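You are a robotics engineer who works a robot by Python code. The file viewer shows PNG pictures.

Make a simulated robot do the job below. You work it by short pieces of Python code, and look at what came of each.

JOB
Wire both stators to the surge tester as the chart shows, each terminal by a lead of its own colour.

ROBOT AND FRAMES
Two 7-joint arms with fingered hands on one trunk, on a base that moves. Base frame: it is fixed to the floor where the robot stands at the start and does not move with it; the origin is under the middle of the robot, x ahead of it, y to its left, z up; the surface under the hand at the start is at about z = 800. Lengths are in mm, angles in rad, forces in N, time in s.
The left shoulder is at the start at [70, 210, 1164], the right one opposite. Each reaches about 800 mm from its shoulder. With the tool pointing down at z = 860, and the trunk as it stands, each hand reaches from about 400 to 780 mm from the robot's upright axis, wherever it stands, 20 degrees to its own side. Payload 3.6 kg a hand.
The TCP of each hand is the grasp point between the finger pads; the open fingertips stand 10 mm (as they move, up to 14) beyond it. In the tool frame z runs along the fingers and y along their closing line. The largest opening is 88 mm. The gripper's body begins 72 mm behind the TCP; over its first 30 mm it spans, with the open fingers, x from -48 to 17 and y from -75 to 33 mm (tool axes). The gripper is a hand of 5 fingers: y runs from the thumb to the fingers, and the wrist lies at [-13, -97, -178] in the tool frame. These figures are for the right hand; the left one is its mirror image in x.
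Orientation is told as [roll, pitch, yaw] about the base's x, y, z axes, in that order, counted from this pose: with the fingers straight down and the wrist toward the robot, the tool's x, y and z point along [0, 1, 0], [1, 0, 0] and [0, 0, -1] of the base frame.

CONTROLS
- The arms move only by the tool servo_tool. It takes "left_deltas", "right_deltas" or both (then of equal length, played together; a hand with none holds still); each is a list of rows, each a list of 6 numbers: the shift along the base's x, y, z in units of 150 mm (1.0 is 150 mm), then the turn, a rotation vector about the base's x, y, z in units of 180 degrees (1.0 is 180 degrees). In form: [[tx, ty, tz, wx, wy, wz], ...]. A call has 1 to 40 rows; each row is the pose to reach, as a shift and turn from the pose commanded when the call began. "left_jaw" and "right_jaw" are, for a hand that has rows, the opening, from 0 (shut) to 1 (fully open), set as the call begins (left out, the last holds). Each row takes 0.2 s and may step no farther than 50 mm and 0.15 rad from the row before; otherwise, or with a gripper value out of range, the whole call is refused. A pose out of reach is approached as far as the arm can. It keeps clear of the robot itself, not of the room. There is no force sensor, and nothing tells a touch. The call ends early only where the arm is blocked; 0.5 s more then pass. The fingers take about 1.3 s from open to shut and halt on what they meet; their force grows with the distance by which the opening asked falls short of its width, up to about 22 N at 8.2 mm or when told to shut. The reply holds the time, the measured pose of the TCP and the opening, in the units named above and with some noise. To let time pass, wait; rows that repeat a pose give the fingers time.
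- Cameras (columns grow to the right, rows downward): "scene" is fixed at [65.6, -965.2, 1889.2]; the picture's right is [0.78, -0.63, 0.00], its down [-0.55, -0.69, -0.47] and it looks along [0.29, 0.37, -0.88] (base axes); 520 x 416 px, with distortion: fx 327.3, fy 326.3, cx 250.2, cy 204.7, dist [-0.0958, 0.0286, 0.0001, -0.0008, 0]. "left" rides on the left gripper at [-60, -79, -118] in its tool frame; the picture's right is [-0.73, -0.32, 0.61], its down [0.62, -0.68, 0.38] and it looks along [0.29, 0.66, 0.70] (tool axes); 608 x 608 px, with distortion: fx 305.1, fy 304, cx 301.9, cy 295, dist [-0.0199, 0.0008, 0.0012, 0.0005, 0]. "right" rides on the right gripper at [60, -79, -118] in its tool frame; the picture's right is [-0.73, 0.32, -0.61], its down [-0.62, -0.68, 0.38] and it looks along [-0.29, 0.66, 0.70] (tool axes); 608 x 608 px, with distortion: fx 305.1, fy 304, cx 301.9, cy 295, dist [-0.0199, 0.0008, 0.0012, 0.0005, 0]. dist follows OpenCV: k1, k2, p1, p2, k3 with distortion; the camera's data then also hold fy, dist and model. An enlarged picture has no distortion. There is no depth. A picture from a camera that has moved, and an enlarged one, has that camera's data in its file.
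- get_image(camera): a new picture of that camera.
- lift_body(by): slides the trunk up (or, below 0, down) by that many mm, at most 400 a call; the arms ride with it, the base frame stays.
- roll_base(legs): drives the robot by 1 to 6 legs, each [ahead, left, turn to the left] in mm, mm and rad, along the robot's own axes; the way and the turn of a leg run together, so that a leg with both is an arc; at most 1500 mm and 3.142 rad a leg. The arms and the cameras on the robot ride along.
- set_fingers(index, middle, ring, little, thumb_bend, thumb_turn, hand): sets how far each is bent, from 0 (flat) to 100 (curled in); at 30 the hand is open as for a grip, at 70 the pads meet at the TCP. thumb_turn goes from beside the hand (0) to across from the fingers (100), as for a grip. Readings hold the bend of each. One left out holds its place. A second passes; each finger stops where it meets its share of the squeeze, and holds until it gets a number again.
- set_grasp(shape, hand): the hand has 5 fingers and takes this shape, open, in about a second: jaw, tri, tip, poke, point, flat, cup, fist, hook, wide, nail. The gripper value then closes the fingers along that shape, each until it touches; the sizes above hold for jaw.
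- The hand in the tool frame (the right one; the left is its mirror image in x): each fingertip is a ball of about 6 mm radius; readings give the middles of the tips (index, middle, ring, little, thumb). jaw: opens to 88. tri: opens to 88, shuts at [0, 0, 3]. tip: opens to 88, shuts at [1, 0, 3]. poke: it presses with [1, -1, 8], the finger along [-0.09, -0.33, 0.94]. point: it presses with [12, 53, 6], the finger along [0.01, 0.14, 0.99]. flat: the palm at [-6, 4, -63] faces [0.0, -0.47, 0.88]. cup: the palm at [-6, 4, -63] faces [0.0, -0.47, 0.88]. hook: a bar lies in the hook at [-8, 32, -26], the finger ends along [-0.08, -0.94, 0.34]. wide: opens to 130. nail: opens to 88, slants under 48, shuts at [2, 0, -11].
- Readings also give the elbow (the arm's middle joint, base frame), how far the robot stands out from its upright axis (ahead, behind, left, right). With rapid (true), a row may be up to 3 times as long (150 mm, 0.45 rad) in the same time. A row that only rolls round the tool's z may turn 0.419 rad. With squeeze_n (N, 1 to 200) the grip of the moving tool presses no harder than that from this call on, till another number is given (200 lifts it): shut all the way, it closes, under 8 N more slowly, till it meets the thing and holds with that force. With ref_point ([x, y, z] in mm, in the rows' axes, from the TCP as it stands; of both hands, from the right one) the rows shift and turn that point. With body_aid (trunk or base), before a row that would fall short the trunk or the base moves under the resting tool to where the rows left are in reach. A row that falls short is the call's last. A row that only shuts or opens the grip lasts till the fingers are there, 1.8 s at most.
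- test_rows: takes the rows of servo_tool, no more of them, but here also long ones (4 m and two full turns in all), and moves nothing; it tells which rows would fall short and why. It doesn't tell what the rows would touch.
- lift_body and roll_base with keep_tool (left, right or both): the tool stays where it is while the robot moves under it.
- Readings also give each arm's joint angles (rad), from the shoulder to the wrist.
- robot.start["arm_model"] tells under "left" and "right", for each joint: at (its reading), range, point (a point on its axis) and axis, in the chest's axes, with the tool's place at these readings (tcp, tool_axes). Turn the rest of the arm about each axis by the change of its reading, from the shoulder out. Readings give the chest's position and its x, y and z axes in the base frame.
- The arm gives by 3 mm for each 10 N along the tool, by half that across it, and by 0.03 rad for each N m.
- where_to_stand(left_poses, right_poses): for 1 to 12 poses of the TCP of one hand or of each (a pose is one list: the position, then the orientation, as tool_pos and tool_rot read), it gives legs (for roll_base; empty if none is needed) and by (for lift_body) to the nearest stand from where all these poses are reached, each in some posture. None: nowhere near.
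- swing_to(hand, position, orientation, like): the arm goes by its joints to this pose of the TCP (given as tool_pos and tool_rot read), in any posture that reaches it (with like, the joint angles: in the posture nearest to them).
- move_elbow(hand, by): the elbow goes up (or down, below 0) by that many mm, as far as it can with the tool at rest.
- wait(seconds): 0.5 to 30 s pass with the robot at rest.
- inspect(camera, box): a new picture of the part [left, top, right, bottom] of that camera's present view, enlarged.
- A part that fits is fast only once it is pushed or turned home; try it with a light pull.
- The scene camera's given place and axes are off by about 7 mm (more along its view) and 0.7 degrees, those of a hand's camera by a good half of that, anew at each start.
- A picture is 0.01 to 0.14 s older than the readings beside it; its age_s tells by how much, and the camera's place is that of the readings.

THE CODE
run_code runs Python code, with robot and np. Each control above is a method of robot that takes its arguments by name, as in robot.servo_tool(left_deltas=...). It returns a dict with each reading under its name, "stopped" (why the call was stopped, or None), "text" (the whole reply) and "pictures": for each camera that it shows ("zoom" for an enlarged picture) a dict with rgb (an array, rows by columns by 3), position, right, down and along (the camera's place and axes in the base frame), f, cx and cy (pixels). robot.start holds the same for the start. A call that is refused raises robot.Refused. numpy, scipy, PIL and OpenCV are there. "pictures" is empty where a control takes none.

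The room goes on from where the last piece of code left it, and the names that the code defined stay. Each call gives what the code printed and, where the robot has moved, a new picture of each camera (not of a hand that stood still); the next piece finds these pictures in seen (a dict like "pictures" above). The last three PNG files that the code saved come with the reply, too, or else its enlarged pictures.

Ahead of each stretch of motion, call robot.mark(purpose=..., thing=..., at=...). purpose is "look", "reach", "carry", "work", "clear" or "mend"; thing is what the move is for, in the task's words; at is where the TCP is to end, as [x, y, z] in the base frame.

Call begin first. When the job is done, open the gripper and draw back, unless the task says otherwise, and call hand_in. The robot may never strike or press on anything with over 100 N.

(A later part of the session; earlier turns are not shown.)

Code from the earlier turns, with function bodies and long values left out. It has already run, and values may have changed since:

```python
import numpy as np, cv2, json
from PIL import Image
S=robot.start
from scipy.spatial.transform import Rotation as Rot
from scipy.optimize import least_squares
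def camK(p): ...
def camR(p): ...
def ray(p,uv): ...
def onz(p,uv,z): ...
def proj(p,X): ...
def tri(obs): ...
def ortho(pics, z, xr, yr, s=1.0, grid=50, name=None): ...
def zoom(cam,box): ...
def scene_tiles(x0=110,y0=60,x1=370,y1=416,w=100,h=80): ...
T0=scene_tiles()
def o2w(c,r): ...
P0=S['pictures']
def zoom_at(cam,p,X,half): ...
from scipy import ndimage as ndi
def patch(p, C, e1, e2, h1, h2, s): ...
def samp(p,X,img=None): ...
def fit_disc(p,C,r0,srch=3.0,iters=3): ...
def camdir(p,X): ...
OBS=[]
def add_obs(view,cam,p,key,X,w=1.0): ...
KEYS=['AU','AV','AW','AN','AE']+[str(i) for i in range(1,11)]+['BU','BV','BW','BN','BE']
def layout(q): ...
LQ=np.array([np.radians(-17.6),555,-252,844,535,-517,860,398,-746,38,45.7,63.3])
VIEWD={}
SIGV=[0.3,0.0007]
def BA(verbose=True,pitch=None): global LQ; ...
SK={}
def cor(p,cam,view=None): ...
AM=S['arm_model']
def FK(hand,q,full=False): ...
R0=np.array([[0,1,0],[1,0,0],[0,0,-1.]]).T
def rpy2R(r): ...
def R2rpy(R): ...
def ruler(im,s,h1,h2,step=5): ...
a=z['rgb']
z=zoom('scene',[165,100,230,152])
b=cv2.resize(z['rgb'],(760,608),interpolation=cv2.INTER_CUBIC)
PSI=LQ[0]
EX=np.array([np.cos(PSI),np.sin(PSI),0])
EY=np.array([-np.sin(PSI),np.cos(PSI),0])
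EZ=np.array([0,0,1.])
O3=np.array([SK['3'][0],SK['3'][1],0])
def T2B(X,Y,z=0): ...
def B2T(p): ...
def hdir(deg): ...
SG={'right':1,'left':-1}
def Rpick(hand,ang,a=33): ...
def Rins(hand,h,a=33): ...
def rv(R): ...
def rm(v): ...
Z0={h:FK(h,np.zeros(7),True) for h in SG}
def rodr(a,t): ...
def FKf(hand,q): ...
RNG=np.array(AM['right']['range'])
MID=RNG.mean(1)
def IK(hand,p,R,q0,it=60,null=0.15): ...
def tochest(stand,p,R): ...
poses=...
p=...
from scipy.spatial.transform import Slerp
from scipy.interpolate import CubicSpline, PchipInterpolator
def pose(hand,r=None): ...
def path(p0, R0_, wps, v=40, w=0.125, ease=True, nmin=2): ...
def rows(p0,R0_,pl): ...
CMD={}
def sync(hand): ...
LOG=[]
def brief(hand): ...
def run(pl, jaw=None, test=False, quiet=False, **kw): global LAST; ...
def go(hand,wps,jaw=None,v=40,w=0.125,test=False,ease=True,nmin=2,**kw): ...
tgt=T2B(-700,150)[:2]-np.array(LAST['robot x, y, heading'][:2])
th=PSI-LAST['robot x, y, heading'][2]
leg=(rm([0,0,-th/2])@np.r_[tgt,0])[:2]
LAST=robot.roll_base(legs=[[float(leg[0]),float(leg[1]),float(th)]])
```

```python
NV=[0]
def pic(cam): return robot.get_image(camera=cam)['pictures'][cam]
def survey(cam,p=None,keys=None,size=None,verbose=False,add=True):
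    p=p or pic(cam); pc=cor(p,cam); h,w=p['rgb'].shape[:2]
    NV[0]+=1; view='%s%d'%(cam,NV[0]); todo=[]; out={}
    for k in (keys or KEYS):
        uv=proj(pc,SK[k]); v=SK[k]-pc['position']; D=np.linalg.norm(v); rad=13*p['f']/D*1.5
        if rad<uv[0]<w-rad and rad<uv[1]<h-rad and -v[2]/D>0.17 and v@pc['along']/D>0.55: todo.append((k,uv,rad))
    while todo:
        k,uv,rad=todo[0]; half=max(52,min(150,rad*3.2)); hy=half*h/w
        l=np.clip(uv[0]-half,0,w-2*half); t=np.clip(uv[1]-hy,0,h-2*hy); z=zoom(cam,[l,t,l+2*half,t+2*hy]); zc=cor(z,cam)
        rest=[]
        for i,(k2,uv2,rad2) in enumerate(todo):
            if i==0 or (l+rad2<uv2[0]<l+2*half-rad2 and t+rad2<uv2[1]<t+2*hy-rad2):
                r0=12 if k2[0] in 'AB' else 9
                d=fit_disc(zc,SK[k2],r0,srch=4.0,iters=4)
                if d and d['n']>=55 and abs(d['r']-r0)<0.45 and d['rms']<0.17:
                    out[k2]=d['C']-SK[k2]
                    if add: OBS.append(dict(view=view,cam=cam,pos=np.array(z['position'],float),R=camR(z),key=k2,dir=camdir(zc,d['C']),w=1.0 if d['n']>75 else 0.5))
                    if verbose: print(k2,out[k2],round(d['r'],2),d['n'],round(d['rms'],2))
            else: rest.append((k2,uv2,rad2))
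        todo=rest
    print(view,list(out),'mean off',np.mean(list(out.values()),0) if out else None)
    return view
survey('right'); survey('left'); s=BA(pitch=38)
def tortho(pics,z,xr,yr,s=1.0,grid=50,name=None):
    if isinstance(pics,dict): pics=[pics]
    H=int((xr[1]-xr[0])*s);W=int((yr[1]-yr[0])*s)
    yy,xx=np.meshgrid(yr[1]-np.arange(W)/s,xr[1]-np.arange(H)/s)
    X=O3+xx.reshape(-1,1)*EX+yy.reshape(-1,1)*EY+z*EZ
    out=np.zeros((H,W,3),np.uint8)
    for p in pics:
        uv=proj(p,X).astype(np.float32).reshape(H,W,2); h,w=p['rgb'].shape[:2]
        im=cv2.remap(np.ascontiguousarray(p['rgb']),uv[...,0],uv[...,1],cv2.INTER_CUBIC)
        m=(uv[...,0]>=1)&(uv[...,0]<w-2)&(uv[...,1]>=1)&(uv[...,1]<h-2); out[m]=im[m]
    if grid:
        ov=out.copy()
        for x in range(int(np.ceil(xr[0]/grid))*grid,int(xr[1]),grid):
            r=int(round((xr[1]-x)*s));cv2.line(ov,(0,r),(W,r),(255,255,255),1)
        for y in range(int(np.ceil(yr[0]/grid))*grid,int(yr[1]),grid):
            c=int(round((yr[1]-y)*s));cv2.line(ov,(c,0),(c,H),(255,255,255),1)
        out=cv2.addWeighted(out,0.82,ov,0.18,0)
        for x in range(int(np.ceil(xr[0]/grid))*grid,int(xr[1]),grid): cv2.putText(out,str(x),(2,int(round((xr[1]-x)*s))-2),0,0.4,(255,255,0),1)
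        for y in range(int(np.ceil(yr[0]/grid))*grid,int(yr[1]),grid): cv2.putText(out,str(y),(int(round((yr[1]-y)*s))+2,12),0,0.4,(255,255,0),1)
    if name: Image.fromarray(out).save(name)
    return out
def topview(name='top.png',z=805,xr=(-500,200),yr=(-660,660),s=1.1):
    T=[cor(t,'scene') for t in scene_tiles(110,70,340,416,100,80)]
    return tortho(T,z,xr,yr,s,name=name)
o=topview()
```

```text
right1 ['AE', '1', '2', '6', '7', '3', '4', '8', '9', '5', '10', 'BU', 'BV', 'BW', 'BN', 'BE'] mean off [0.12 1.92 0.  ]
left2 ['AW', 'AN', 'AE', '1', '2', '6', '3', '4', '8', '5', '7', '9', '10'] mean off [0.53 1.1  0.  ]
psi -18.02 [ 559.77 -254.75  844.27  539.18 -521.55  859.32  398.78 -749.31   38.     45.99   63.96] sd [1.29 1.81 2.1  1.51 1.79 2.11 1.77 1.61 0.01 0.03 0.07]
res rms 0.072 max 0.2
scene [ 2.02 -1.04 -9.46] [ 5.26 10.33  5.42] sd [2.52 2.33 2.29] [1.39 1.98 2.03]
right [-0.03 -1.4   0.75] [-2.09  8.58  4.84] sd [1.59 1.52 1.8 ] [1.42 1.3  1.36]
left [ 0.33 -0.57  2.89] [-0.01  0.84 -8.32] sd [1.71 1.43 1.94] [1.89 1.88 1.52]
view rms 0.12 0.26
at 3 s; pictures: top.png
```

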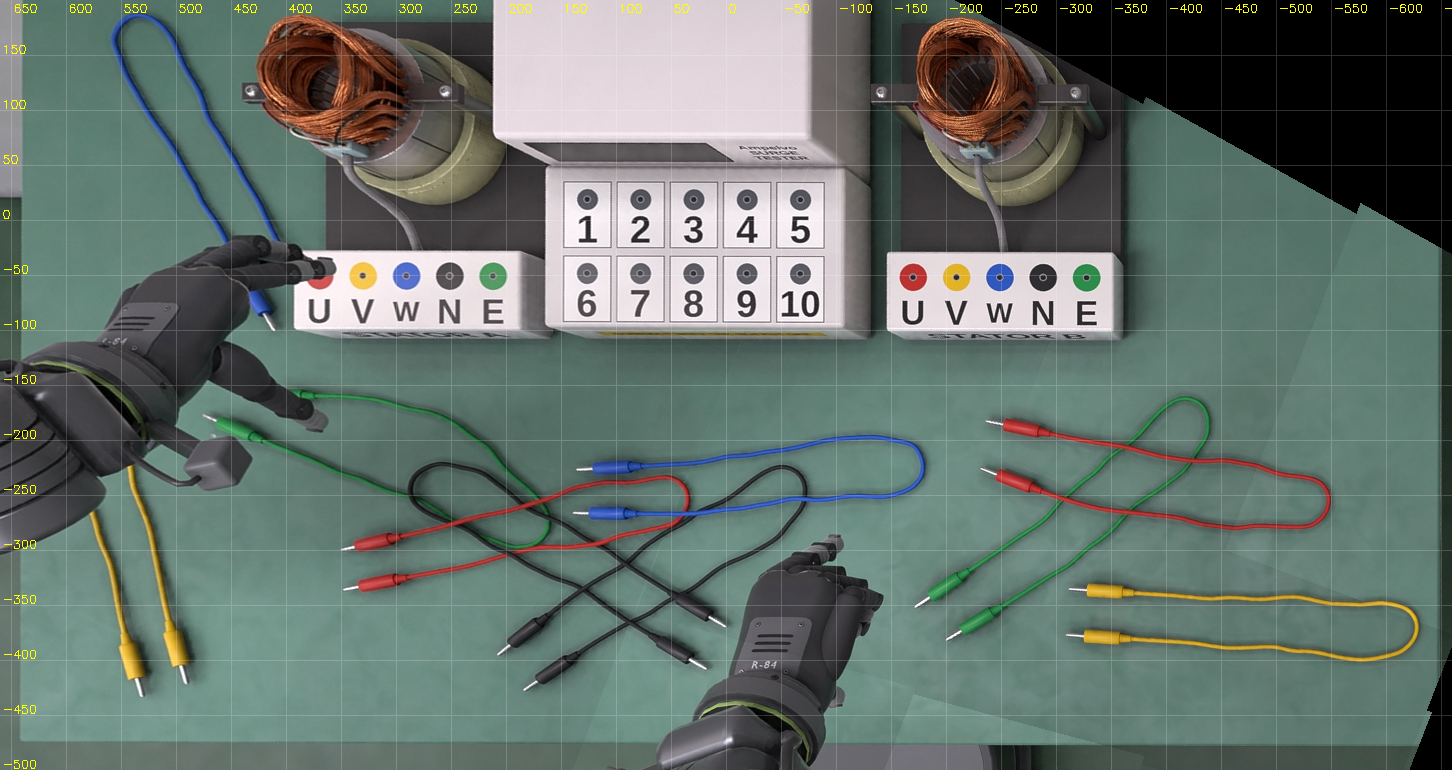

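```python
def unit(v): return v/np.linalg.norm(v)
def basis(p,C,d):
    v=unit(C-p['position']); n=unit(np.cross(v,d)); m=np.cross(d,n)   # m: away from the camera, across the axis
    if m@v<0: m=-m
    return v,n,m
def edge_along(p,P,dirn,srch,sig=0.12,img=None,prior=None):
    ss=np.arange(-srch-0.5,srch+0.5,0.04)
    X=P[:,None,:]+ss[None,:,None]*np.asarray(dirn).reshape(-1,1,3)
    v=np.nan_to_num(samp(p,X,img)); g=np.linalg.norm(ndi.gaussian_filter1d(v,sig/0.04,axis=1,order=1),axis=2)/0.04
    wgt=np.exp(-0.5*(ss/(srch*0.9))**2)*(np.abs(ss)<=srch)
    k=(g*wgt).argmax(1); idx=np.arange(len(P))
    k=np.clip(k,2,len(ss)-3)
    for _ in range(3): k=np.clip(k+(g[idx,k+1]>g[idx,k]).astype(int)-(g[idx,k-1]>g[idx,k]).astype(int),2,len(ss)-3)
    return X[idx,k],g[idx,k]
RP=1.95
def plug_edges(p,C,d,rb,srch,tb=(-28.5,-1.5),pin=(2,15),tip=True,img=None):
    v,n,m=basis(p,C,d); E=[]
    sc=max(0.12,0.9*np.linalg.norm(C-p['position'])/p['f'])
    for sg in (1,-1):
        if tb:
            ts=np.arange(tb[0],tb[1]+.01,1.0); P=C+ts[:,None]*d+sg*rb*n
            X,g=edge_along(p,P,n,srch,sc,img); E+=[('b',sg,x,a) for x,a in zip(X,g)]
        if pin and srch<1.3:
            ts=np.arange(pin[0],pin[1]+.01,1.0); P=C+ts[:,None]*d+sg*RP*n
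            X,g=edge_along(p,P,n,min(srch,0.6),sc,img); E+=[('p',sg,x,a) for x,a in zip(X,g)]
    sm=1 if v@d<0 else -1     # which half of the front rim makes the outline
    us=np.array([-4.5,-4,-3.5,-3,3,3.5,4,4.5]); P=C+us[:,None]*n+sm*np.sqrt((rb-.25)**2-us**2)[:,None]*m
    X,g=edge_along(p,P,d,srch*1.6,sc,img); E+=[('f',sm,x,a) for x,a in zip(X,g)]
    if tip and srch<1.3:
        P=C+17.8*d+np.array([-.15,0,.15])[:,None]*n+sm*0.5*m
        X,g=edge_along(p,P,d,1.0,sc,img); E+=[('t',sm,x,a) for x,a in zip(X,g)]
    return [(k,sg,unit(x-p['position']),x,g) for k,sg,x,g in E if g>12]
def plug_res(p,E,C,d,rb):
    o=p['position']; v,n,m=basis(p,C,d); r=[]
    for k,sg,w,x,g in E:
        if k in 'bp':
            nn=unit(np.cross(w,d)); r.append(sg*((o-C)@nn)-(rb if k=='b' else RP))
        else:
            t0,rr=(0,rb-.25) if k=='f' else (17.8,0.5)
            # where the ray cuts the plane (n,d) through the axis
            s=((C-o)@m)/(w@m); y=o+s*w-C; u=y@n; hh=sg*np.sqrt(max(rr*rr-u*u,0.0)) if k=='f' else sg*rr
            s=((C+hh*m-o)@m)/(w@m); y=o+s*w-C; r.append((y@d-t0)*np.sqrt(1-(v@d)**2))
    return np.array(r)
def fit_plug(ps,C,d,rb=5.8,prior=None,freer=False,srch=(3,2,1.0,0.6,0.5),opts=None,wts=None):
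    C=np.array(C,float); d=unit(np.array(d,float)); opts=opts or [{}]*len(ps); wts=wts or [1]*len(ps)
    imgs=[cv2.GaussianBlur(p['rgb'],(0,0),0.7) for p in ps]
    for sr in srch:
        Es=[plug_edges(p,C,d,rb,sr,img=im,**o) for p,o,im in zip(ps,opts,imgs)]
        e1=unit(np.cross(d,[0.3,0.5,0.8])); e2=np.cross(d,e1); C0,d0,rb0=C.copy(),d.copy(),rb
        def un(x): return C0+x[:3],unit(d0+(x[3]*e1+x[4]*e2)/20),rb0+(x[5] if freer else 0)
        def f(x):
            c,dd,r_=un(x); out=[]
            for p,E,w in zip(ps,Es,wts):
                e=plug_res(p,E,c,dd,r_); s_=max(0.08,sr*0.12); out.append(w*np.sign(e)*np.sqrt(np.log1p((e/s_)**2)+1e-12)*0.6)
            if prior: out.append(prior(c,dd))
            out.append(x/20)
            return np.concatenate(out)
        s=least_squares(f,np.zeros(6),diff_step=None); C,d,rb=un(s.x)
    info=[]
    for p,E in zip(ps,Es):
        e=plug_res(p,E,C,d,rb); ks=np.array([x[0] for x in E]); info.append({k:(int((np.abs(e[ks==k])<0.25).sum()),int((ks==k).sum()),round(float(np.median(e[ks==k])),2)) for k in 'bpft' if (ks==k).any()})
    return dict(C=C,d=d,rb=rb,info=info,E=Es)
def plug_img(p,C,d,rb=5.8,E=None,s=10,h1=36,h2=12):
    v,n,m=basis(p,C,d); c0=C-10*d; dp=unit(d-v*(v@d)); im=patch(p,c0,dp,n,h1,h2,s).copy(); H,W=im.shape[:2]
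    def px(x):
        w=x-p['position']; y=p['position']+w*((c0-p['position'])@v)/(w@v)-c0; return (int(round(W//2+s*(y@dp))),int(round(H//2+s*(y@n))))
    for t,r in [(-30.5,rb),(-15,rb),(0,rb),(4,RP),(16,RP)]:
        for sg in (1,-1):
            a=C+t*d+sg*r*n; cv2.line(im,px(a),px(a+sg*1.5*n),(255,0,255),1)
    cv2.line(im,px(C+18*d),px(C+20*d),(255,0,255),1)
    for k,sg,w,x,g in (E or []): cv2.circle(im,px(x),1,(255,255,0),-1)
    return im
def zoomC(cam,X,halfmm=42,p=None):
    p=p or pic(cam); pc=cor(p,cam); half=max(44 if cam=='scene' else 51,halfmm*p['f']/np.linalg.norm(X-pc['position']))
    return cor(zoom_at(cam,pc,X,half),cam)
def angT(d): return np.degrees(np.arctan2(d@EY,d@EX))%360
ims=[]
pr,pl_,psn=pic('right'),pic('left'),pic('scene')
for name,(X,Y,ang),cams in [('blue1',(-225,122,92),['left','scene']),('blue2',(-266,122,89),['left','scene']),('grnB',(-340,-186,124),['right','scene']),('yelB',(-377,-327,86),['right','scene']),('redB',(-186,-253,77),['right','scene'])]:
    C=T2B(X,Y,805); d=hdir(ang); ps=[zoomC(c,C-10*d,p={'left':pl_,'right':pr,'scene':psn}[c]) for c in cams]
    F=fit_plug(ps,C,d,freer=True,srch=(4,3,2,1.0,0.6,0.5))
    print(name,B2T(F['C']),round(angT(F['d']),1),'pitch',np.degrees(np.arcsin(F['d'][2])).round(1),'rb',round(F['rb'],2),F['info'])
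    ims.append(np.hstack([plug_img(p,F['C'],F['d'],F['rb'],E) for p,E in zip(ps,F['E'])]))
Image.fromarray(np.vstack(ims)).save('a.png')
```

```text
blue1 [-225.35  118.15  805.56] 93.1 pitch 0.2 rb 5.84 [{'b': (56, 56, 0.05), 'p': (20, 28, -0.11), 'f': (8, 8, -0.02), 't': (3, 3, -0.01)}, {'b': (56, 56, -0.03), 'p': (26, 26, -0.14), 'f': (8, 8, 0.04), 't': (2, 3, -0.24)}]
blue2 [-265.74  122.84  804.49] 88.5 pitch 9.0 rb 5.91 [{'b': (56, 56, 0.02), 'p': (11, 28, -0.47), 'f': (6, 8, -0.09), 't': (0, 3, -1.05)}, {'b': (56, 56, -0.03), 'p': (22, 22, -0.13), 'f': (8, 8, 0.02)}]
grnB [-341.57 -185.3   801.35] 123.4 pitch -4.8 rb 5.93 [{'b': (56, 56, -0.0), 'p': (22, 28, -0.03), 'f': (7, 8, 0.01), 't': (0, 3, -0.59)}, {'b': (56, 56, 0.01), 'p': (10, 28, -0.25), 'f': (8, 8, -0.01), 't': (3, 3, 0.0)}]
yelB [-378.07 -326.16  804.98] 86.4 pitch 0.9 rb 5.89 [{'b': (56, 56, 0.06), 'p': (18, 28, -0.1), 'f': (8, 8, -0.02), 't': (3, 3, -0.06)}, {'b': (56, 56, -0.05), 'p': (12, 26, -0.27), 'f': (8, 8, 0.14), 't': (3, 3, -0.16)}]
redB [-185.63 -253.29  805.05] 78.4 pitch -0.3 rb 5.78 [{'b': (56, 56, 0.01), 'p': (25, 28, -0.14), 'f': (8, 8, -0.02), 't': (3, 3, 0.2)}, {'b': (56, 56, -0.01), 'p': (14, 28, -0.26), 'f': (8, 8, 0.02), 't': (0, 3, -0.28)}]
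at 3 s; pictures: a.png
```

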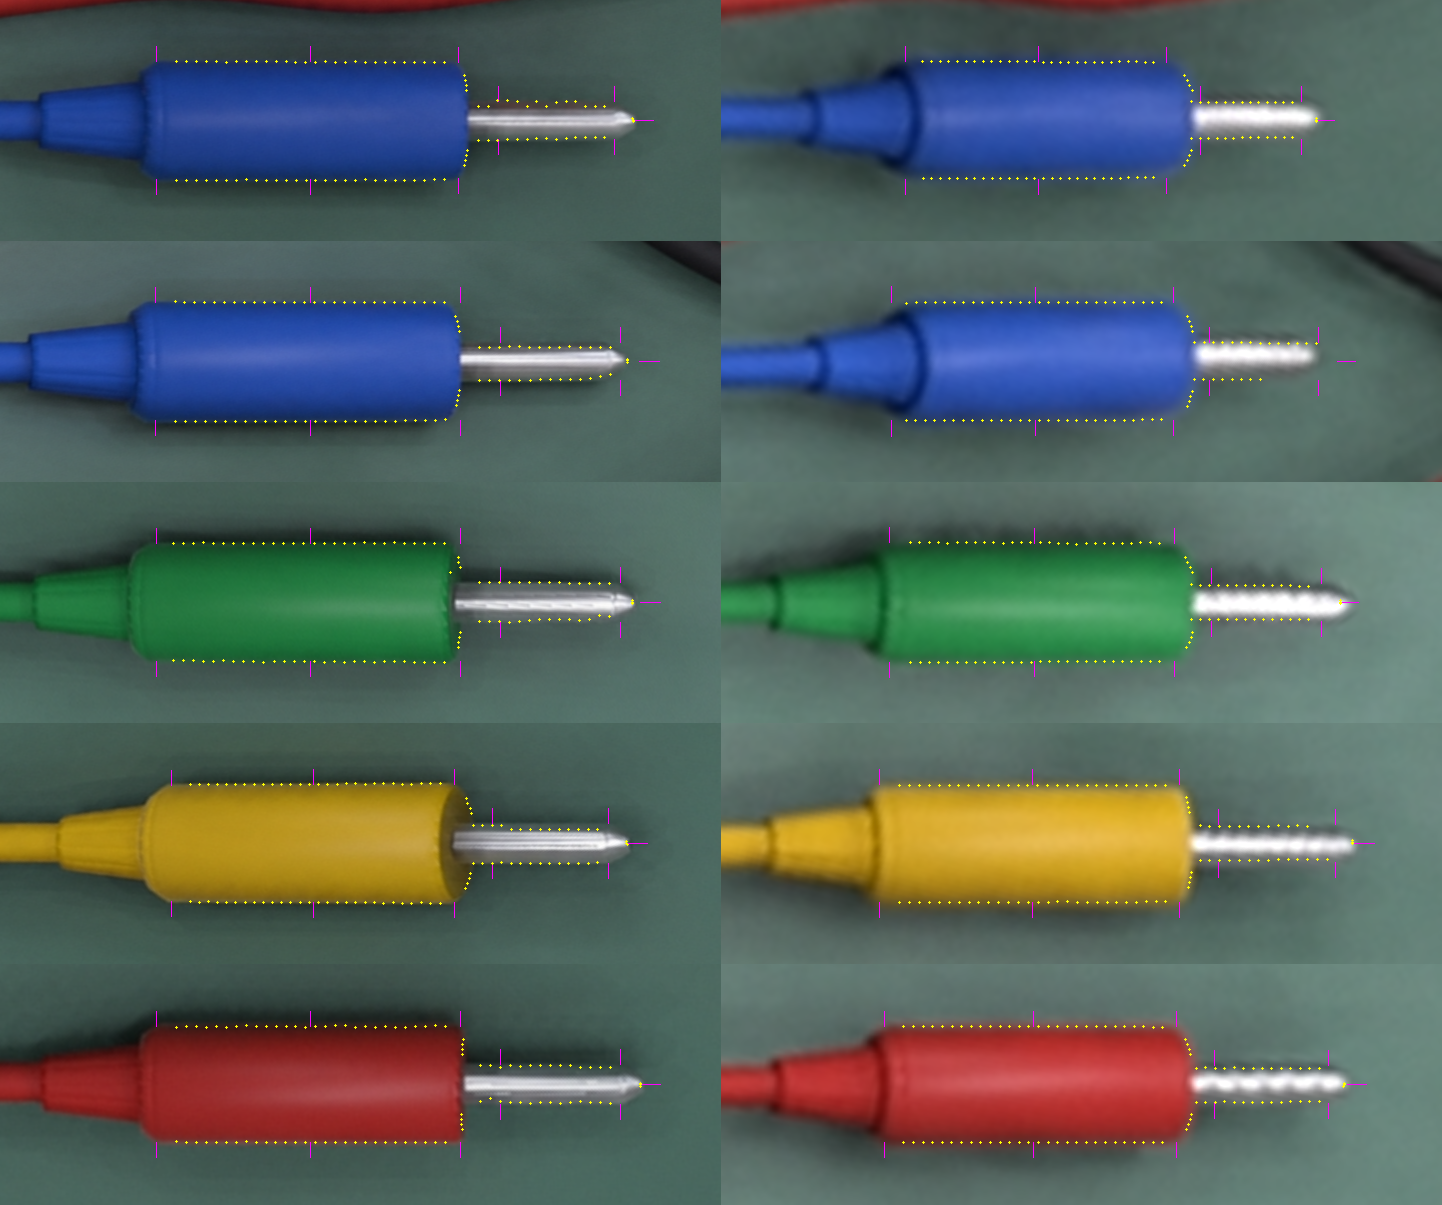

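```python
sync('right'); sync('left')
STAND=(*B2T(LAST['chest position'])[:2],0,LAST['chest position'][2])
CAMT={'right':np.array([60,-79,-118.]),'left':np.array([-60,-79,-118.])}
for yaw,pit,cam in [(-70,15,(-200,540,1090)),(-55,15,(-200,540,1090)),(-45,20,(-220,520,1090))]:
    RL=rm([0,0,PSI+np.radians(yaw)])@rm([0,-np.radians(pit),0])@R0
    pL=T2B(*cam)-RL@CAMT['left']
    q,err,m,P=IK('left',*tochest(STAND,pL,RL),LAST['left_joint angles']); print(B2T(pL),err,m,q)
    pp=dict(pl_); Rc=RL@pose('left')[1].T@camR(pl_); pp['right'],pp['down'],pp['along']=Rc.T; pp['position']=T2B(*cam)
    print({k:proj(pp,SK[k]).round().tolist() for k in ['AU','AE','1','10','BE']})
    go('left',[(pL,RL)],test=True)
PL={}
PL['b1']=(T2B(-225.35,118.15,805.3),hdir(93.1))
PIN=np.array([1.0,0,5.0])
def pickpose(hand,C,d,a=33,back=17,dz=0.0):
    R=Rpick(hand,angT(d),a); g=C-back*d+dz*EZ
    return g-R@(PIN*np.array([SG[hand],1,1])),R
pG,RG=pickpose('right',*PL['b1'])
go('right',[(pG+50*EZ,RG)],test=True)
go('right',[(pG+50*EZ,RG),(pG,RG)],test=True)
```

```text
[-107.07  460.12  996.47] 3.6030039931040604e-13 0.1998813157196262 [ 1.48  0.98 -1.48  1.08  2.38 -1.21 -1.29]
{'AU': [376.0, 330.0], 'AE': [370.0, 244.0], '1': [332.0, 222.0], '10': [360.0, 154.0], 'BE': [361.0, 118.0]}
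12 rows: every row is in reach
[-89.56 486.89 996.47] 2.075521038457171e-13 0.3706426827156053 [ 1.42  1.04 -1.39  1.15  2.24 -1.04 -1.07]
{'AU': [422.0, 289.0], 'AE': [432.0, 197.0], '1': [393.0, 169.0], '10': [440.0, 89.0], 'BE': [449.0, 45.0]}
12 rows: every row is in reach
[ -96.54  481.4  1006.14] 1.7472478167376065e-13 0.6011836944484378 [ 1.33  1.16 -1.31  1.38  2.15 -0.81 -0.85]
{'AU': [455.0, 306.0], 'AE': [485.0, 205.0], '1': [449.0, 169.0], '10': [516.0, 80.0], 'BE': [537.0, 25.0]}
12 rows: every row is in reach
13 rows: every row is in reach
15 rows: every row is in reach
at 3 s; pictures: scene
```

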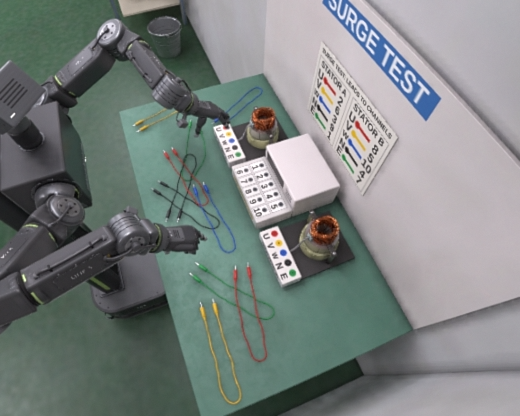

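```python
RL=rm([0,0,PSI+np.radians(-55)])@rm([0,-np.radians(15),0])@R0
pL=T2B(-200,540,1090)-RL@CAMT['left']; PARK_L=(pL,RL)
robot.mark(purpose='reach',thing='blue lead plug',at=(pG+45*EZ).round().tolist())
plR=path(*CMD['right'],[(pG+45*EZ,RG)]); plL=path(*CMD['left'],[PARK_L],nmin=len(plR))
r=run({'right':plR,'left':plL},jaw={'right':28/88})
print(r['right_fingertips'],r['right_bend'])
```

```text
right t=7.7 T [-228.03   96.66  856.1 ] err(T) [-3.79 -0.96  2.15] rot err mrad [ 2.29  4.57 -3.13] w 28.3 q [ 0.56  0.74 -0.94  2.06  0.57 -0.96  1.25] elb [-490. -253.  969.] 
left t=7.7 T [-88.81 485.35 996.5 ] err(T) [ 0.75 -1.53  0.03] rot err mrad [-1.15 -0.35  0.91] w 87.9 q [ 1.5   1.06 -1.52  1.17  2.32 -1.   -1.1 ] elb [-458.  608. 1155.] 
[[0.4, 19.9, 3.3], [-8.3, -3.3, -38.9], [-22.3, -6.0, -46.0], [-31.0, -6.2, -51.8], [0.2, -21.2, 2.4]] [57.0, 93.0, 95.0, 96.0, 57.0, 100.0]
at 8 s; pictures: scene, right, left
```

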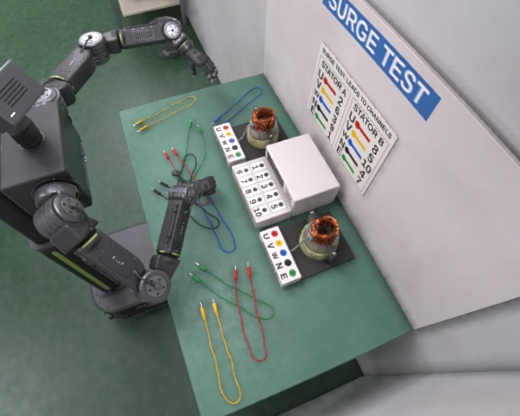

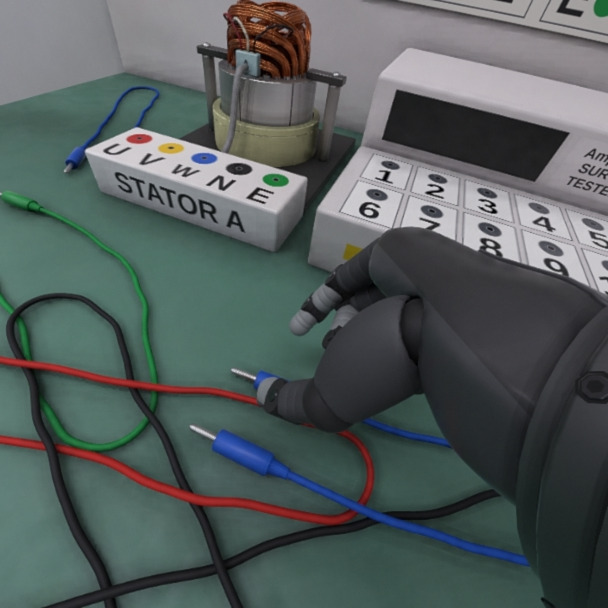

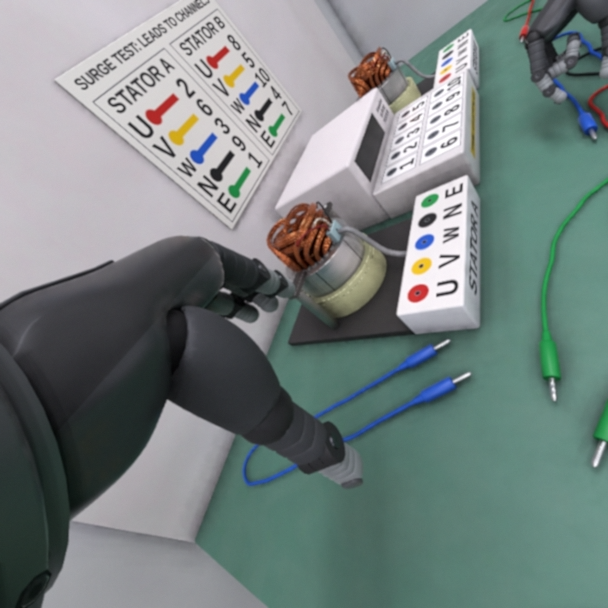

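```python
SIGV[:]=[0.7,0.0015]
vr=survey('right'); vl=survey('left'); s=BA(pitch=38)
for k,v in VIEWD.items(): print(k,v[:3],v[3:]*1000)
pr=pic('right'); 
def drawpts(p,pts,rad=6,col=(255,0,255),im=None):
    im=p['rgb'].copy() if im is None else im
    for X in pts:
        uv=proj(p,X); rr=rad*p['f']/((X-p['position'])@p['along']); cv2.circle(im,tuple(int(round(a)) for a in uv),int(round(rr)),col,1)
    return im
def tips(hand,r=None):
    r=r or LAST; p,R=pose(hand,r); return p+np.array(r[hand+'_fingertips'])@R.T
z=cor(zoom('right',[215,290,355,430]),'right',vr); a=drawpts(z,tips('right')[[0,4]])
zl=cor(zoom('left',[506,50,608,152]),'left',vl); b=drawpts(zl,tips('right')[[0,4]])
Image.fromarray(np.hstack([a,b])).save('a.png')
o=tortho([cor(t,'scene') for t in T0],801.3,(-310,-200),(50,160),6,grid=10)
o2=tortho([cor(zoomC('right',T2B(-240,100,803),70,pr),'right',vr) if 0 else cor(zoom('right',[170,320,370,520]),'right',vr)],801.3,(-310,-200),(50,160),6,grid=10)
Image.fromarray(np.hstack([o,o2])).save('b.png')
```

```text
right3 ['AU', 'AV', 'AW', 'AN', 'AE', '1', '6', '2', '7', '3', '4', '5', '9', '8'] mean off [ 5.43 -0.74  0.  ]
left4 ['AU', 'AV', 'AW', 'AN', 'AE', '1', '2', '3', '4', '5', '6', '7', '8', '9', '10', 'BU', 'BV', 'BW', 'BN', 'BE'] mean off [ 5.05 -4.91  0.  ]
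psi -18.2 [ 559.13 -258.48  846.83  537.76 -525.28  861.81  396.64 -752.65   38.     46.01   63.96] sd [0.83 0.78 1.26 0.95 0.78 1.26 1.15 0.82 0.01 0.03 0.05]
res rms 0.06 max 0.2
scene [  2.11   0.92 -13.43] [ 5.26 11.07  8.34] sd [2.43 1.92 1.37] [1.37 1.86 1.75]
right [ 3.7  -0.19 -0.68] [-3.98  8.56  6.77] sd [0.98 1.02 1.16] [1.2  1.25 1.37]
left [ 0.98 -3.39 -0.19] [ 1.72  3.29 -6.55] sd [1.12 0.89 1.04] [1.46 1.44 1.35]
view rms 0.23 0.57
left0 [-0.19 -0.18  0.21] [ 0.27 -0.55 -0.23]
right0 [-0.1  -0.11 -0.3 ] [-0.43  0.49  0.68]
left2 [-0.04 -0.04  0.27] [-0.24 -0.59  0.4 ]
right1 [-0.02  0.13  0.34] [ 0.13  0.69 -0.53]
left4 [ 0.31 -0.01 -0.5 ] [ 0.12  1.49 -0.72]
right3 [ 0.39 -0.03 -0.06] [-0.05 -0.5   0.41]
at 8 s; pictures: a.png, b.png
```

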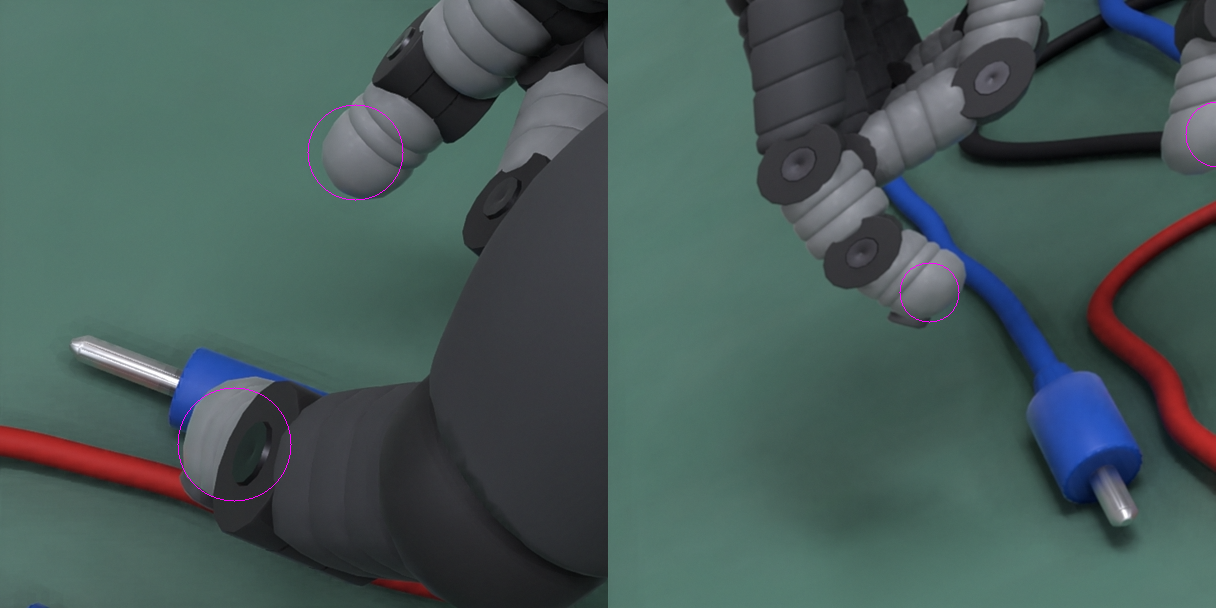

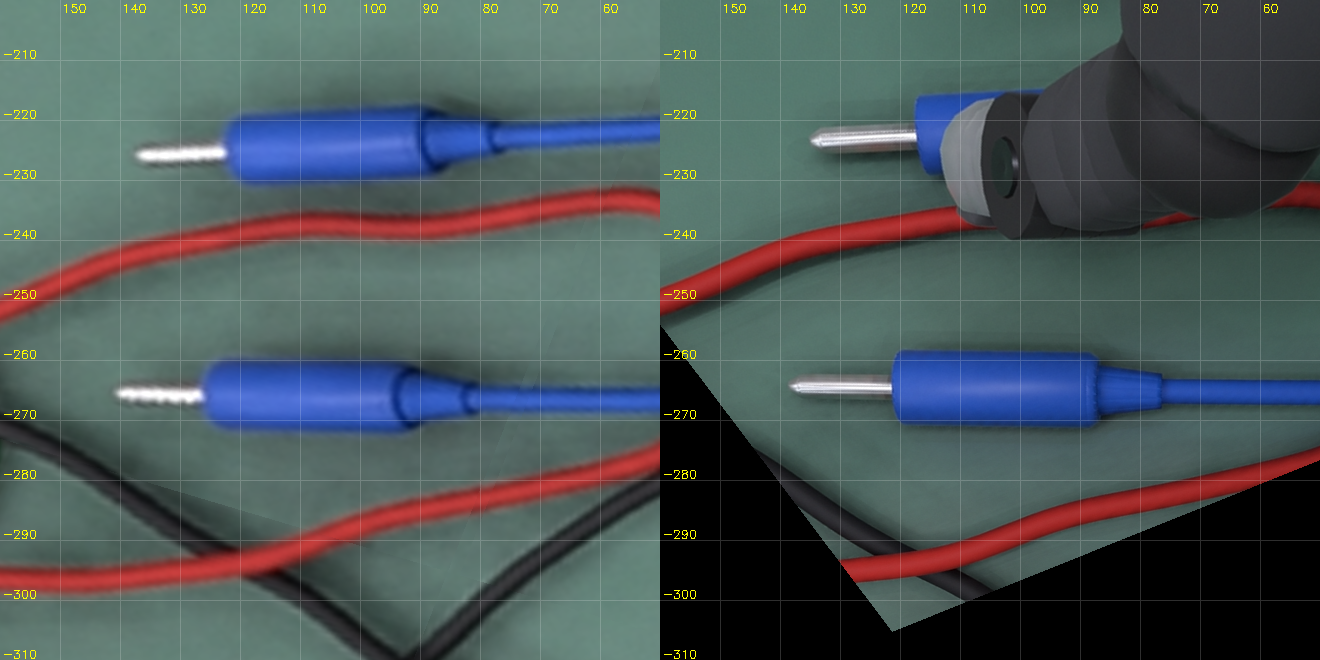

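```python
# camera pose in the tool frame, as reported
for h in SG:
    p,R=pose(h); c=LAST['pictures'][h]; print(h,R.T@(c['position']-p),(R.T@camR(c)).T.round(4).tolist())
    p,R=pose(h,S); c=S['pictures'][h]; print(h,R.T@(c['position']-p),(R.T@camR(c)).T.round(4).tolist())
tp=tips('right'); mid=(tp[0]+tp[4])/2
zs=zoomC('scene',mid); zr=cor(zoom('right',[240,300,341,401]),'right',vr); zl=cor(zoom('left',[506,20,608,122]),'left',vl)
ims=[]
for z in (zr,zl,zs):
    row=[]
    for X in (tp[0],tp[4]):
        v=unit(X-z['position']); e1=unit(z['right']-v*(v@z['right'])); e2=np.cross(v,e1)
        im=patch(z,X,e1,e2,15,15,14).copy(); cv2.circle(im,(210,210),84,(255,0,255),1); row.append(ruler(im,14,15,15))
    ims.append(np.vstack(row))
Image.fromarray(np.hstack(ims)).save('a.png')
```

```text
Traceback (most recent call last):
  File "code21", line 4, in <module>
    p,R=pose(h); c=LAST['pictures'][h]; print(h,R.T@(c['position']-p),(R.T@camR(c)).T.round(4).tolist())
                   ~~~~~~~~~~~~~~~~^^^
KeyError: 'right'
at 8 s; pictures: none, as the robot has not moved
```

```python
print(LAST['pictures'].keys())
for h in SG:
    p,R=pose(h); c=pic(h); print(h,R.T@(c['position']-p),(R.T@camR(c)).T.round(4).tolist())
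    p,R=pose(h,S); c=S['pictures'][h]; print(h,R.T@(c['position']-p),(R.T@camR(c)).T.round(4).tolist())
tp=tips('right'); mid=(tp[0]+tp[4])/2
zs=zoomC('scene',mid); zr=cor(zoom('right',[240,300,360,420]),'right',vr); zl=cor(zoom('left',[506,20,608,122]),'left',vl)
def ballimgs(zz,pts):
    ims=[]
    for z in zz:
        row=[]
        for X in pts:
            v=unit(X-z['position']); e1=unit(z['right']-v*(v@z['right'])); e2=np.cross(v,e1)
            im=patch(z,X,e1,e2,15,15,14).copy(); cv2.circle(im,(210,210),84,(255,0,255),1); row.append(ruler(im,14,15,15))
        ims.append(np.vstack(row))
    return np.hstack(ims)
Image.fromarray(ballimgs((zr,zl,zs),(tp[0],tp[4]))).save('a.png')
```

```text
dict_keys([])
right [  60.24  -77.95 -116.16] [[-0.7256, 0.3235, -0.6074], [-0.6249, -0.6794, 0.3846], [-0.2882, 0.6586, 0.6951]]
right [  59.83  -79.15 -116.74] [[-0.725, 0.3222, -0.6088], [-0.6249, -0.6795, 0.3845], [-0.2898, 0.6592, 0.6939]]
left [ -60.91  -77.72 -119.1 ] [[-0.726, -0.3245, 0.6063], [0.6239, -0.6816, 0.3823], [0.2892, 0.6558, 0.6973]]
left [ -61.66  -80.86 -119.28] [[-0.7273, -0.3215, 0.6064], [0.623, -0.68, 0.3866], [0.2881, 0.659, 0.6948]]
at 8 s; pictures: a.png
```

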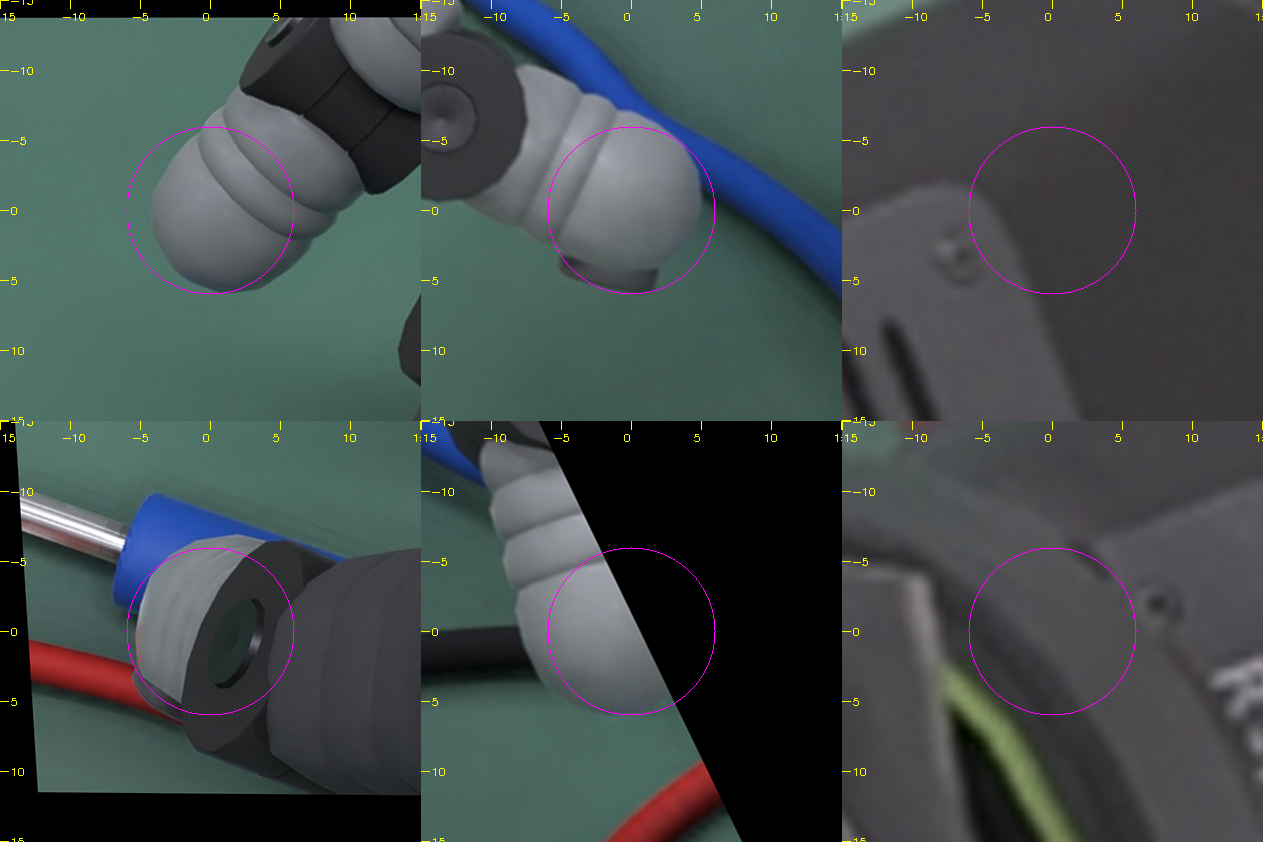

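```python
LAST=robot.wait(seconds=0.5)
for h in SG:
    brief(h); p,R=pose(h); c=pic(h); print(h,R.T@(c['position']-p),(R.T@camR(c)).T.round(4).tolist())
print(LAST['chest position'],LAST['right_fingertips'])
print(pr['position'],pic('right')['position'])
```

```text
right t=8.2 T [-227.84   96.41  856.2 ] err(T) [-3.6  -1.21  2.25] rot err mrad [ 2.03  3.6  -3.13] w 28.3 q [ 0.56  0.74 -0.94  2.06  0.57 -0.96  1.25] elb [-490. -253.  969.] 
right [  60.31  -77.91 -116.32] [[-0.7256, 0.3234, -0.6073], [-0.6246, -0.6799, 0.3842], [-0.2886, 0.6581, 0.6954]]
left t=8.2 T [-88.78 485.26 996.7 ] err(T) [ 0.78 -1.63  0.23] rot err mrad [-1.15 -0.35  0.91] w 87.9 q [ 1.5   1.06 -1.52  1.17  2.32 -1.   -1.1 ] elb [-458.  608. 1155.] 
left [ -60.91  -77.72 -119.1 ] [[-0.7259, -0.3246, 0.6064], [0.624, -0.6815, 0.3823], [0.2891, 0.6559, 0.6973]]
[-83.4, -165.6, 1164.6] [[0.4, 19.9, 3.3], [-8.3, -3.3, -38.9], [-22.3, -6.0, -46.0], [-31.0, -6.2, -51.8], [0.2, -21.2, 2.4]]
[ 271.6 -350.9  986.7] [ 271.6 -351.2  986.9]
at 8 s; pictures: scene
```

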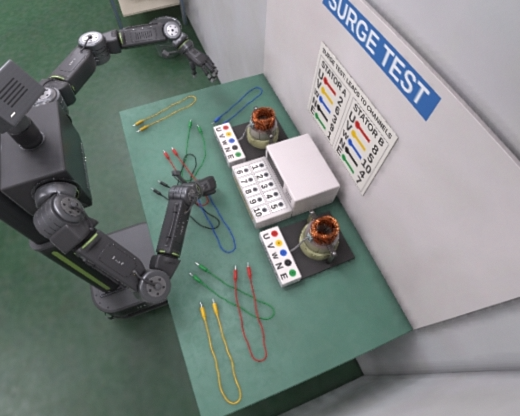

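```python
tp0=tp.copy()
A=[];b=[]
for z,off in ((zr,(1.5,0.2)),(zl,(-0.5,-0.9))):
    v=unit(tp0[0]-z['position']); e1=unit(z['right']-v*(v@z['right'])); e2=np.cross(v,e1); A+=[e1,e2]; b+=list(off)
dl,res,_,_=np.linalg.lstsq(np.array(A),np.array(b),rcond=None); print('delta',dl,res)
RCT={}
for h,sg in SG.items():
    M=np.array([[-0.7255,0.3228*sg,-0.6075*sg],[-0.6243*sg,-0.680,0.3843],[-0.2888*sg,0.658,0.695]]).T; U,_,Vt=np.linalg.svd(M); RCT[h]=U@Vt
c=cor(pr,'right',vr); Rt=camR(c)@RCT['right'].T
ptool=tp0[0]+dl-Rt@np.array(LAST['right_fingertips'][0])
print('camera in tool frame',Rt.T@(c['position']-ptool),'rot vs reading',rv(Rt@pose('right')[1].T)*1000,'pos vs reading',ptool-pose('right')[0])
for h in SG:
    c=cor(S['pictures'][h],h,h+'0'); p,R=pose(h,S); print(h,'start',R.T@(c['position']-p),rv(R.T@camR(c)@RCT[h].T)*1000)
    c=cor(pic(h),h,{'right':vr,'left':vl}[h]); p,R=pose(h); print(h,'now',R.T@(c['position']-p),rv(R.T@camR(c)@RCT[h].T)*1000)
def vz(cam,X,view,half=42,p=None):
    p=p or pic(cam); pc=cor(p,cam,view); hf=max(44 if cam=='scene' else 51,half*p['f']/np.linalg.norm(X-pc['position']))
    return cor(zoom_at(cam,pc,X,hf),cam,view)
ims=[]
for C,d,o in [(T2B(-225,115,807.5),hdir(93.1),dict(tb=None)),(T2B(-265.7,120,807.5),hdir(89),{})]:
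    ps=[vz('right',C,vr),vz('left',C,vl)] if o else [vz('right',C-8*d,vr),cor(zoom_at('scene',P0['scene'],C,44),'scene')][:1]
    F=fit_plug(ps,C,d,rb=5.9,opts=[o,dict(tb=(-20,-1.5),tip=False)],prior=lambda c,dd:np.array([dd[2]/0.005]))
    print(B2T(F['C']),angT(F['d']),F['info'])
    ims+= [plug_img(p,F['C'],F['d'],F['rb'],E) for p,E in zip(ps,F['E'])]
Image.fromarray(np.vstack(ims)).save('a.png')
```

```text
delta [-0.46 -1.43  0.42] [0.02]
camera in tool frame [  57.5   -76.91 -118.59] rot vs reading [ -1.08   2.98 -10.46] pos vs reading [-0.52 -0.92  0.36]
right start [  57.69  -78.43 -119.73] [-5.97 -3.83 11.28]
right now [  57.69  -76.93 -119.4 ] [-3.9  -1.93 10.11]
left start [ -64.46  -78.67 -120.16] [-3.1  -9.08 -3.3 ]
left now [ -64.17  -76.28 -120.1 ] [ 2.74 -8.8  -2.49]
[-225.61  115.03  805.98] 92.94143892642471 [{'p': (23, 28, 0.04), 'f': (6, 8, 0.11), 't': (0, 3, -0.65)}, {'b': (38, 38, 0.07), 'p': (26, 28, 0.02), 'f': (4, 6, -0.08)}]
[-266.19  118.16  808.91] 89.23209053895485 [{'b': (56, 56, 0.0), 'p': (20, 28, -0.03), 'f': (8, 8, 0.02), 't': (0, 3, -0.29)}]
at 8 s; pictures: a.png
```

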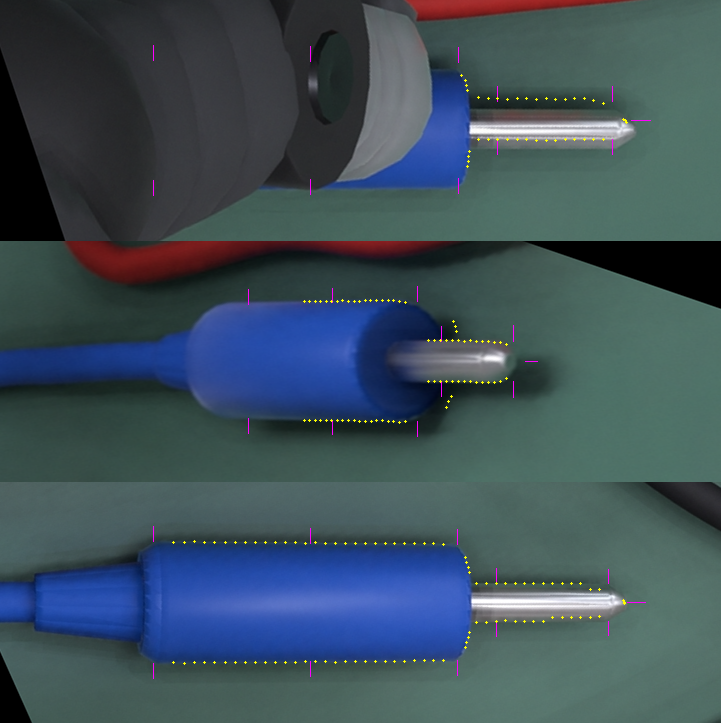

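```python
MOUNT={'right':(np.array([57.5,-76.9,-118.6]),rm([-0.005,-0.003,0.0107])@RCT['right']),'left':(np.array([-64.3,-77.3,-120.1]),rm([0,-0.009,-0.003])@RCT['left'])}
def toolcam(hand,c):
    R=camR(c)@MOUNT[hand][1].T; return c['position']-R@MOUNT[hand][0],R
ZP=SK['AU'][2]-39
flat=lambda c,dd:np.array([dd[2]/0.005,(c[2]-ZP)/0.05])
C,d=T2B(-225,115,ZP),hdir(93.1)
ps=[vz('right',C,vr),vz('left',C,vl)]
F=fit_plug(ps,C,d,rb=5.93,opts=[dict(tb=(-3,-1.5)),dict(tb=(-20,-1.5),tip=False)],prior=flat,srch=(1.2,1.0,.6,.5)); print(B2T(F['C']),angT(F['d']),F['info'])
PL['b1']=(F['C'],F['d'])
PIN=np.array([0.3,-0.6,2.8])
def setcmd(hand,c):
    # re-base the commanded pose on the measured one (free air only)
    CMD[hand]=toolcam(hand,c)
setcmd('right',cor(pic('right'),'right',vr))
pG,RG=pickpose('right',*PL['b1']); yy=RG[:,1]
robot.mark(purpose='reach',thing='blue lead plug',at=pG.round().tolist())
r=go('right',[(pG+2*yy+4.8*EZ,RG)],jaw=18,v=14)
print(r['right_fingertips'],r['right_bend'])
```

```text
[-225.38  114.84  807.77] 92.98816889100407 [{'b': (4, 4, 0.04), 'p': (28, 28, 0.0), 'f': (8, 8, -0.02), 't': (3, 3, 0.06)}, {'b': (38, 38, 0.04), 'p': (28, 28, 0.04), 'f': (8, 8, -0.04)}]
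right t=9.6 T [-220.92   96.12  813.3 ] err(T) [ 0.88 -0.11 -1.53] rot err mrad [-1.7  -2.65 -0.18] w 17.6 q [ 0.51  0.7  -0.96  1.95  0.52 -0.85  1.21] elb [-496. -245.  953.] 
[[-0.1, 14.0, 3.1], [-6.3, -3.4, -40.2], [-22.3, -6.0, -46.0], [-31.0, -6.2, -51.8], [0.0, -15.6, 2.2]] [62.0, 93.0, 95.0, 96.0, 62.0, 100.0]
at 10 s; pictures: scene, right, 190_zoom.png, 192_zoom.png
```

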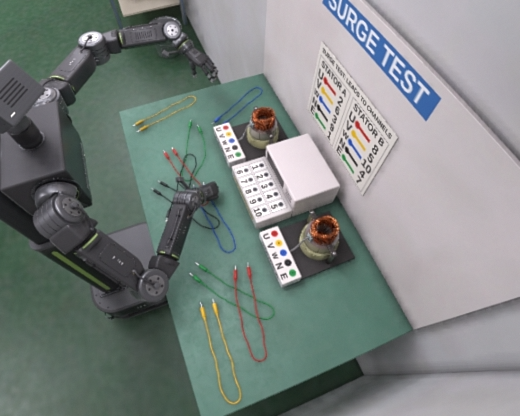

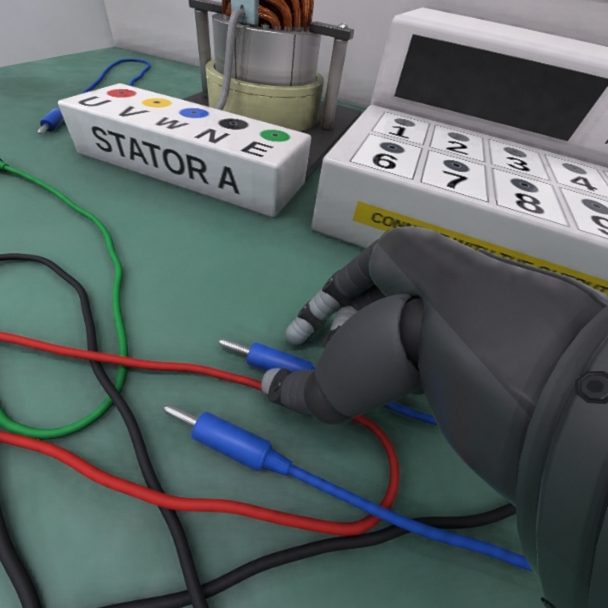

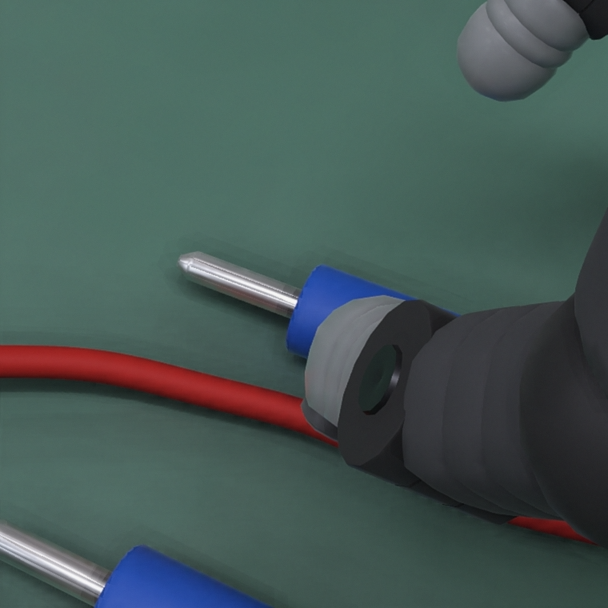

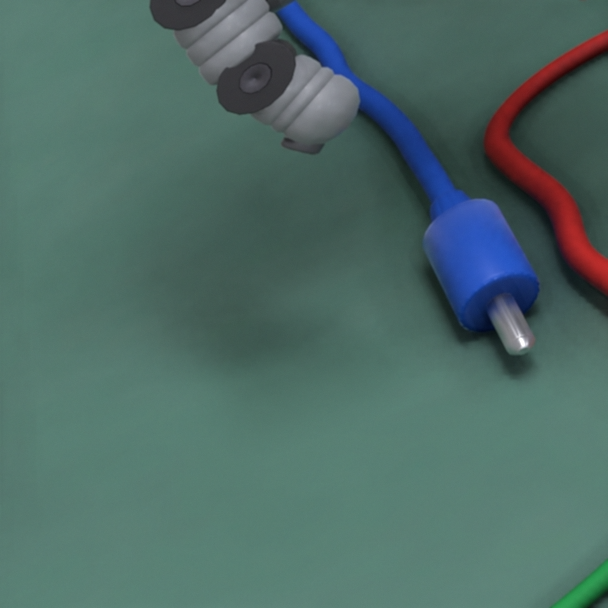

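```python
def tipsc(hand,c,r=None):
    r=r or LAST; p,R=toolcam(hand,c); return p+np.array(r[hand+'_fingertips'])@R.T
v2=survey('right'); s=BA(pitch=38); print(VIEWD[v2]); ZP=SK['AU'][2]-39
c=cor(pic('right'),'right',v2); tp=tipsc('right',c); print(B2T(tp),ZP)
zl=cor(zoom('left',[506,50,608,152]),'left',vl); zr=cor(zoom('right',[210,290,340,420]),'right',v2)
Image.fromarray(np.hstack([drawpts(zr,tp[[0,4]]),drawpts(zl,tp[[0,4]])])).save('a.png')
zs=zoom('scene',[170,165,240,221]); Image.fromarray(zs['rgb']).resize((1040,832),Image.LANCZOS).save('b.png')
```

```text
right5 ['AU', 'AV', 'AW', 'AN', 'AE', '1', '6', '2', '7', '3', '8', '4'] mean off [-4.12 -0.32  0.  ]
psi -18.18 [ 559.04 -258.42  846.11  537.73 -525.24  861.09  396.67 -752.65   38.     46.01   63.96] sd [0.83 0.75 1.13 0.93 0.75 1.13 1.12 0.79 0.01 0.02 0.05]
res rms 0.057 max 0.2
scene [  2.28   1.25 -12.84] [ 5.25 10.9   8.15] sd [2.4  1.89 1.3 ] [1.37 1.85 1.69]
right [ 3.39 -0.13 -0.1 ] [-3.66  8.3   6.56] sd [0.88 0.96 1.07] [1.04 1.14 1.28]
left [ 1.49 -3.06  0.16] [ 1.56  3.12 -6.68] sd [1.05 0.85 0.99] [1.43 1.43 1.33]
view rms 0.37 0.6
[-0.2  -0.96  0.28  0.   -0.   -0.  ]
[[-207.48   98.72  810.89]
 [-223.39   69.14  843.88]
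 [-225.11   52.44  840.07]
 [-224.76   41.99  840.23]
 [-237.02   96.76  811.67]] 807.1059962858943
at 10 s; pictures: a.png, b.png
```

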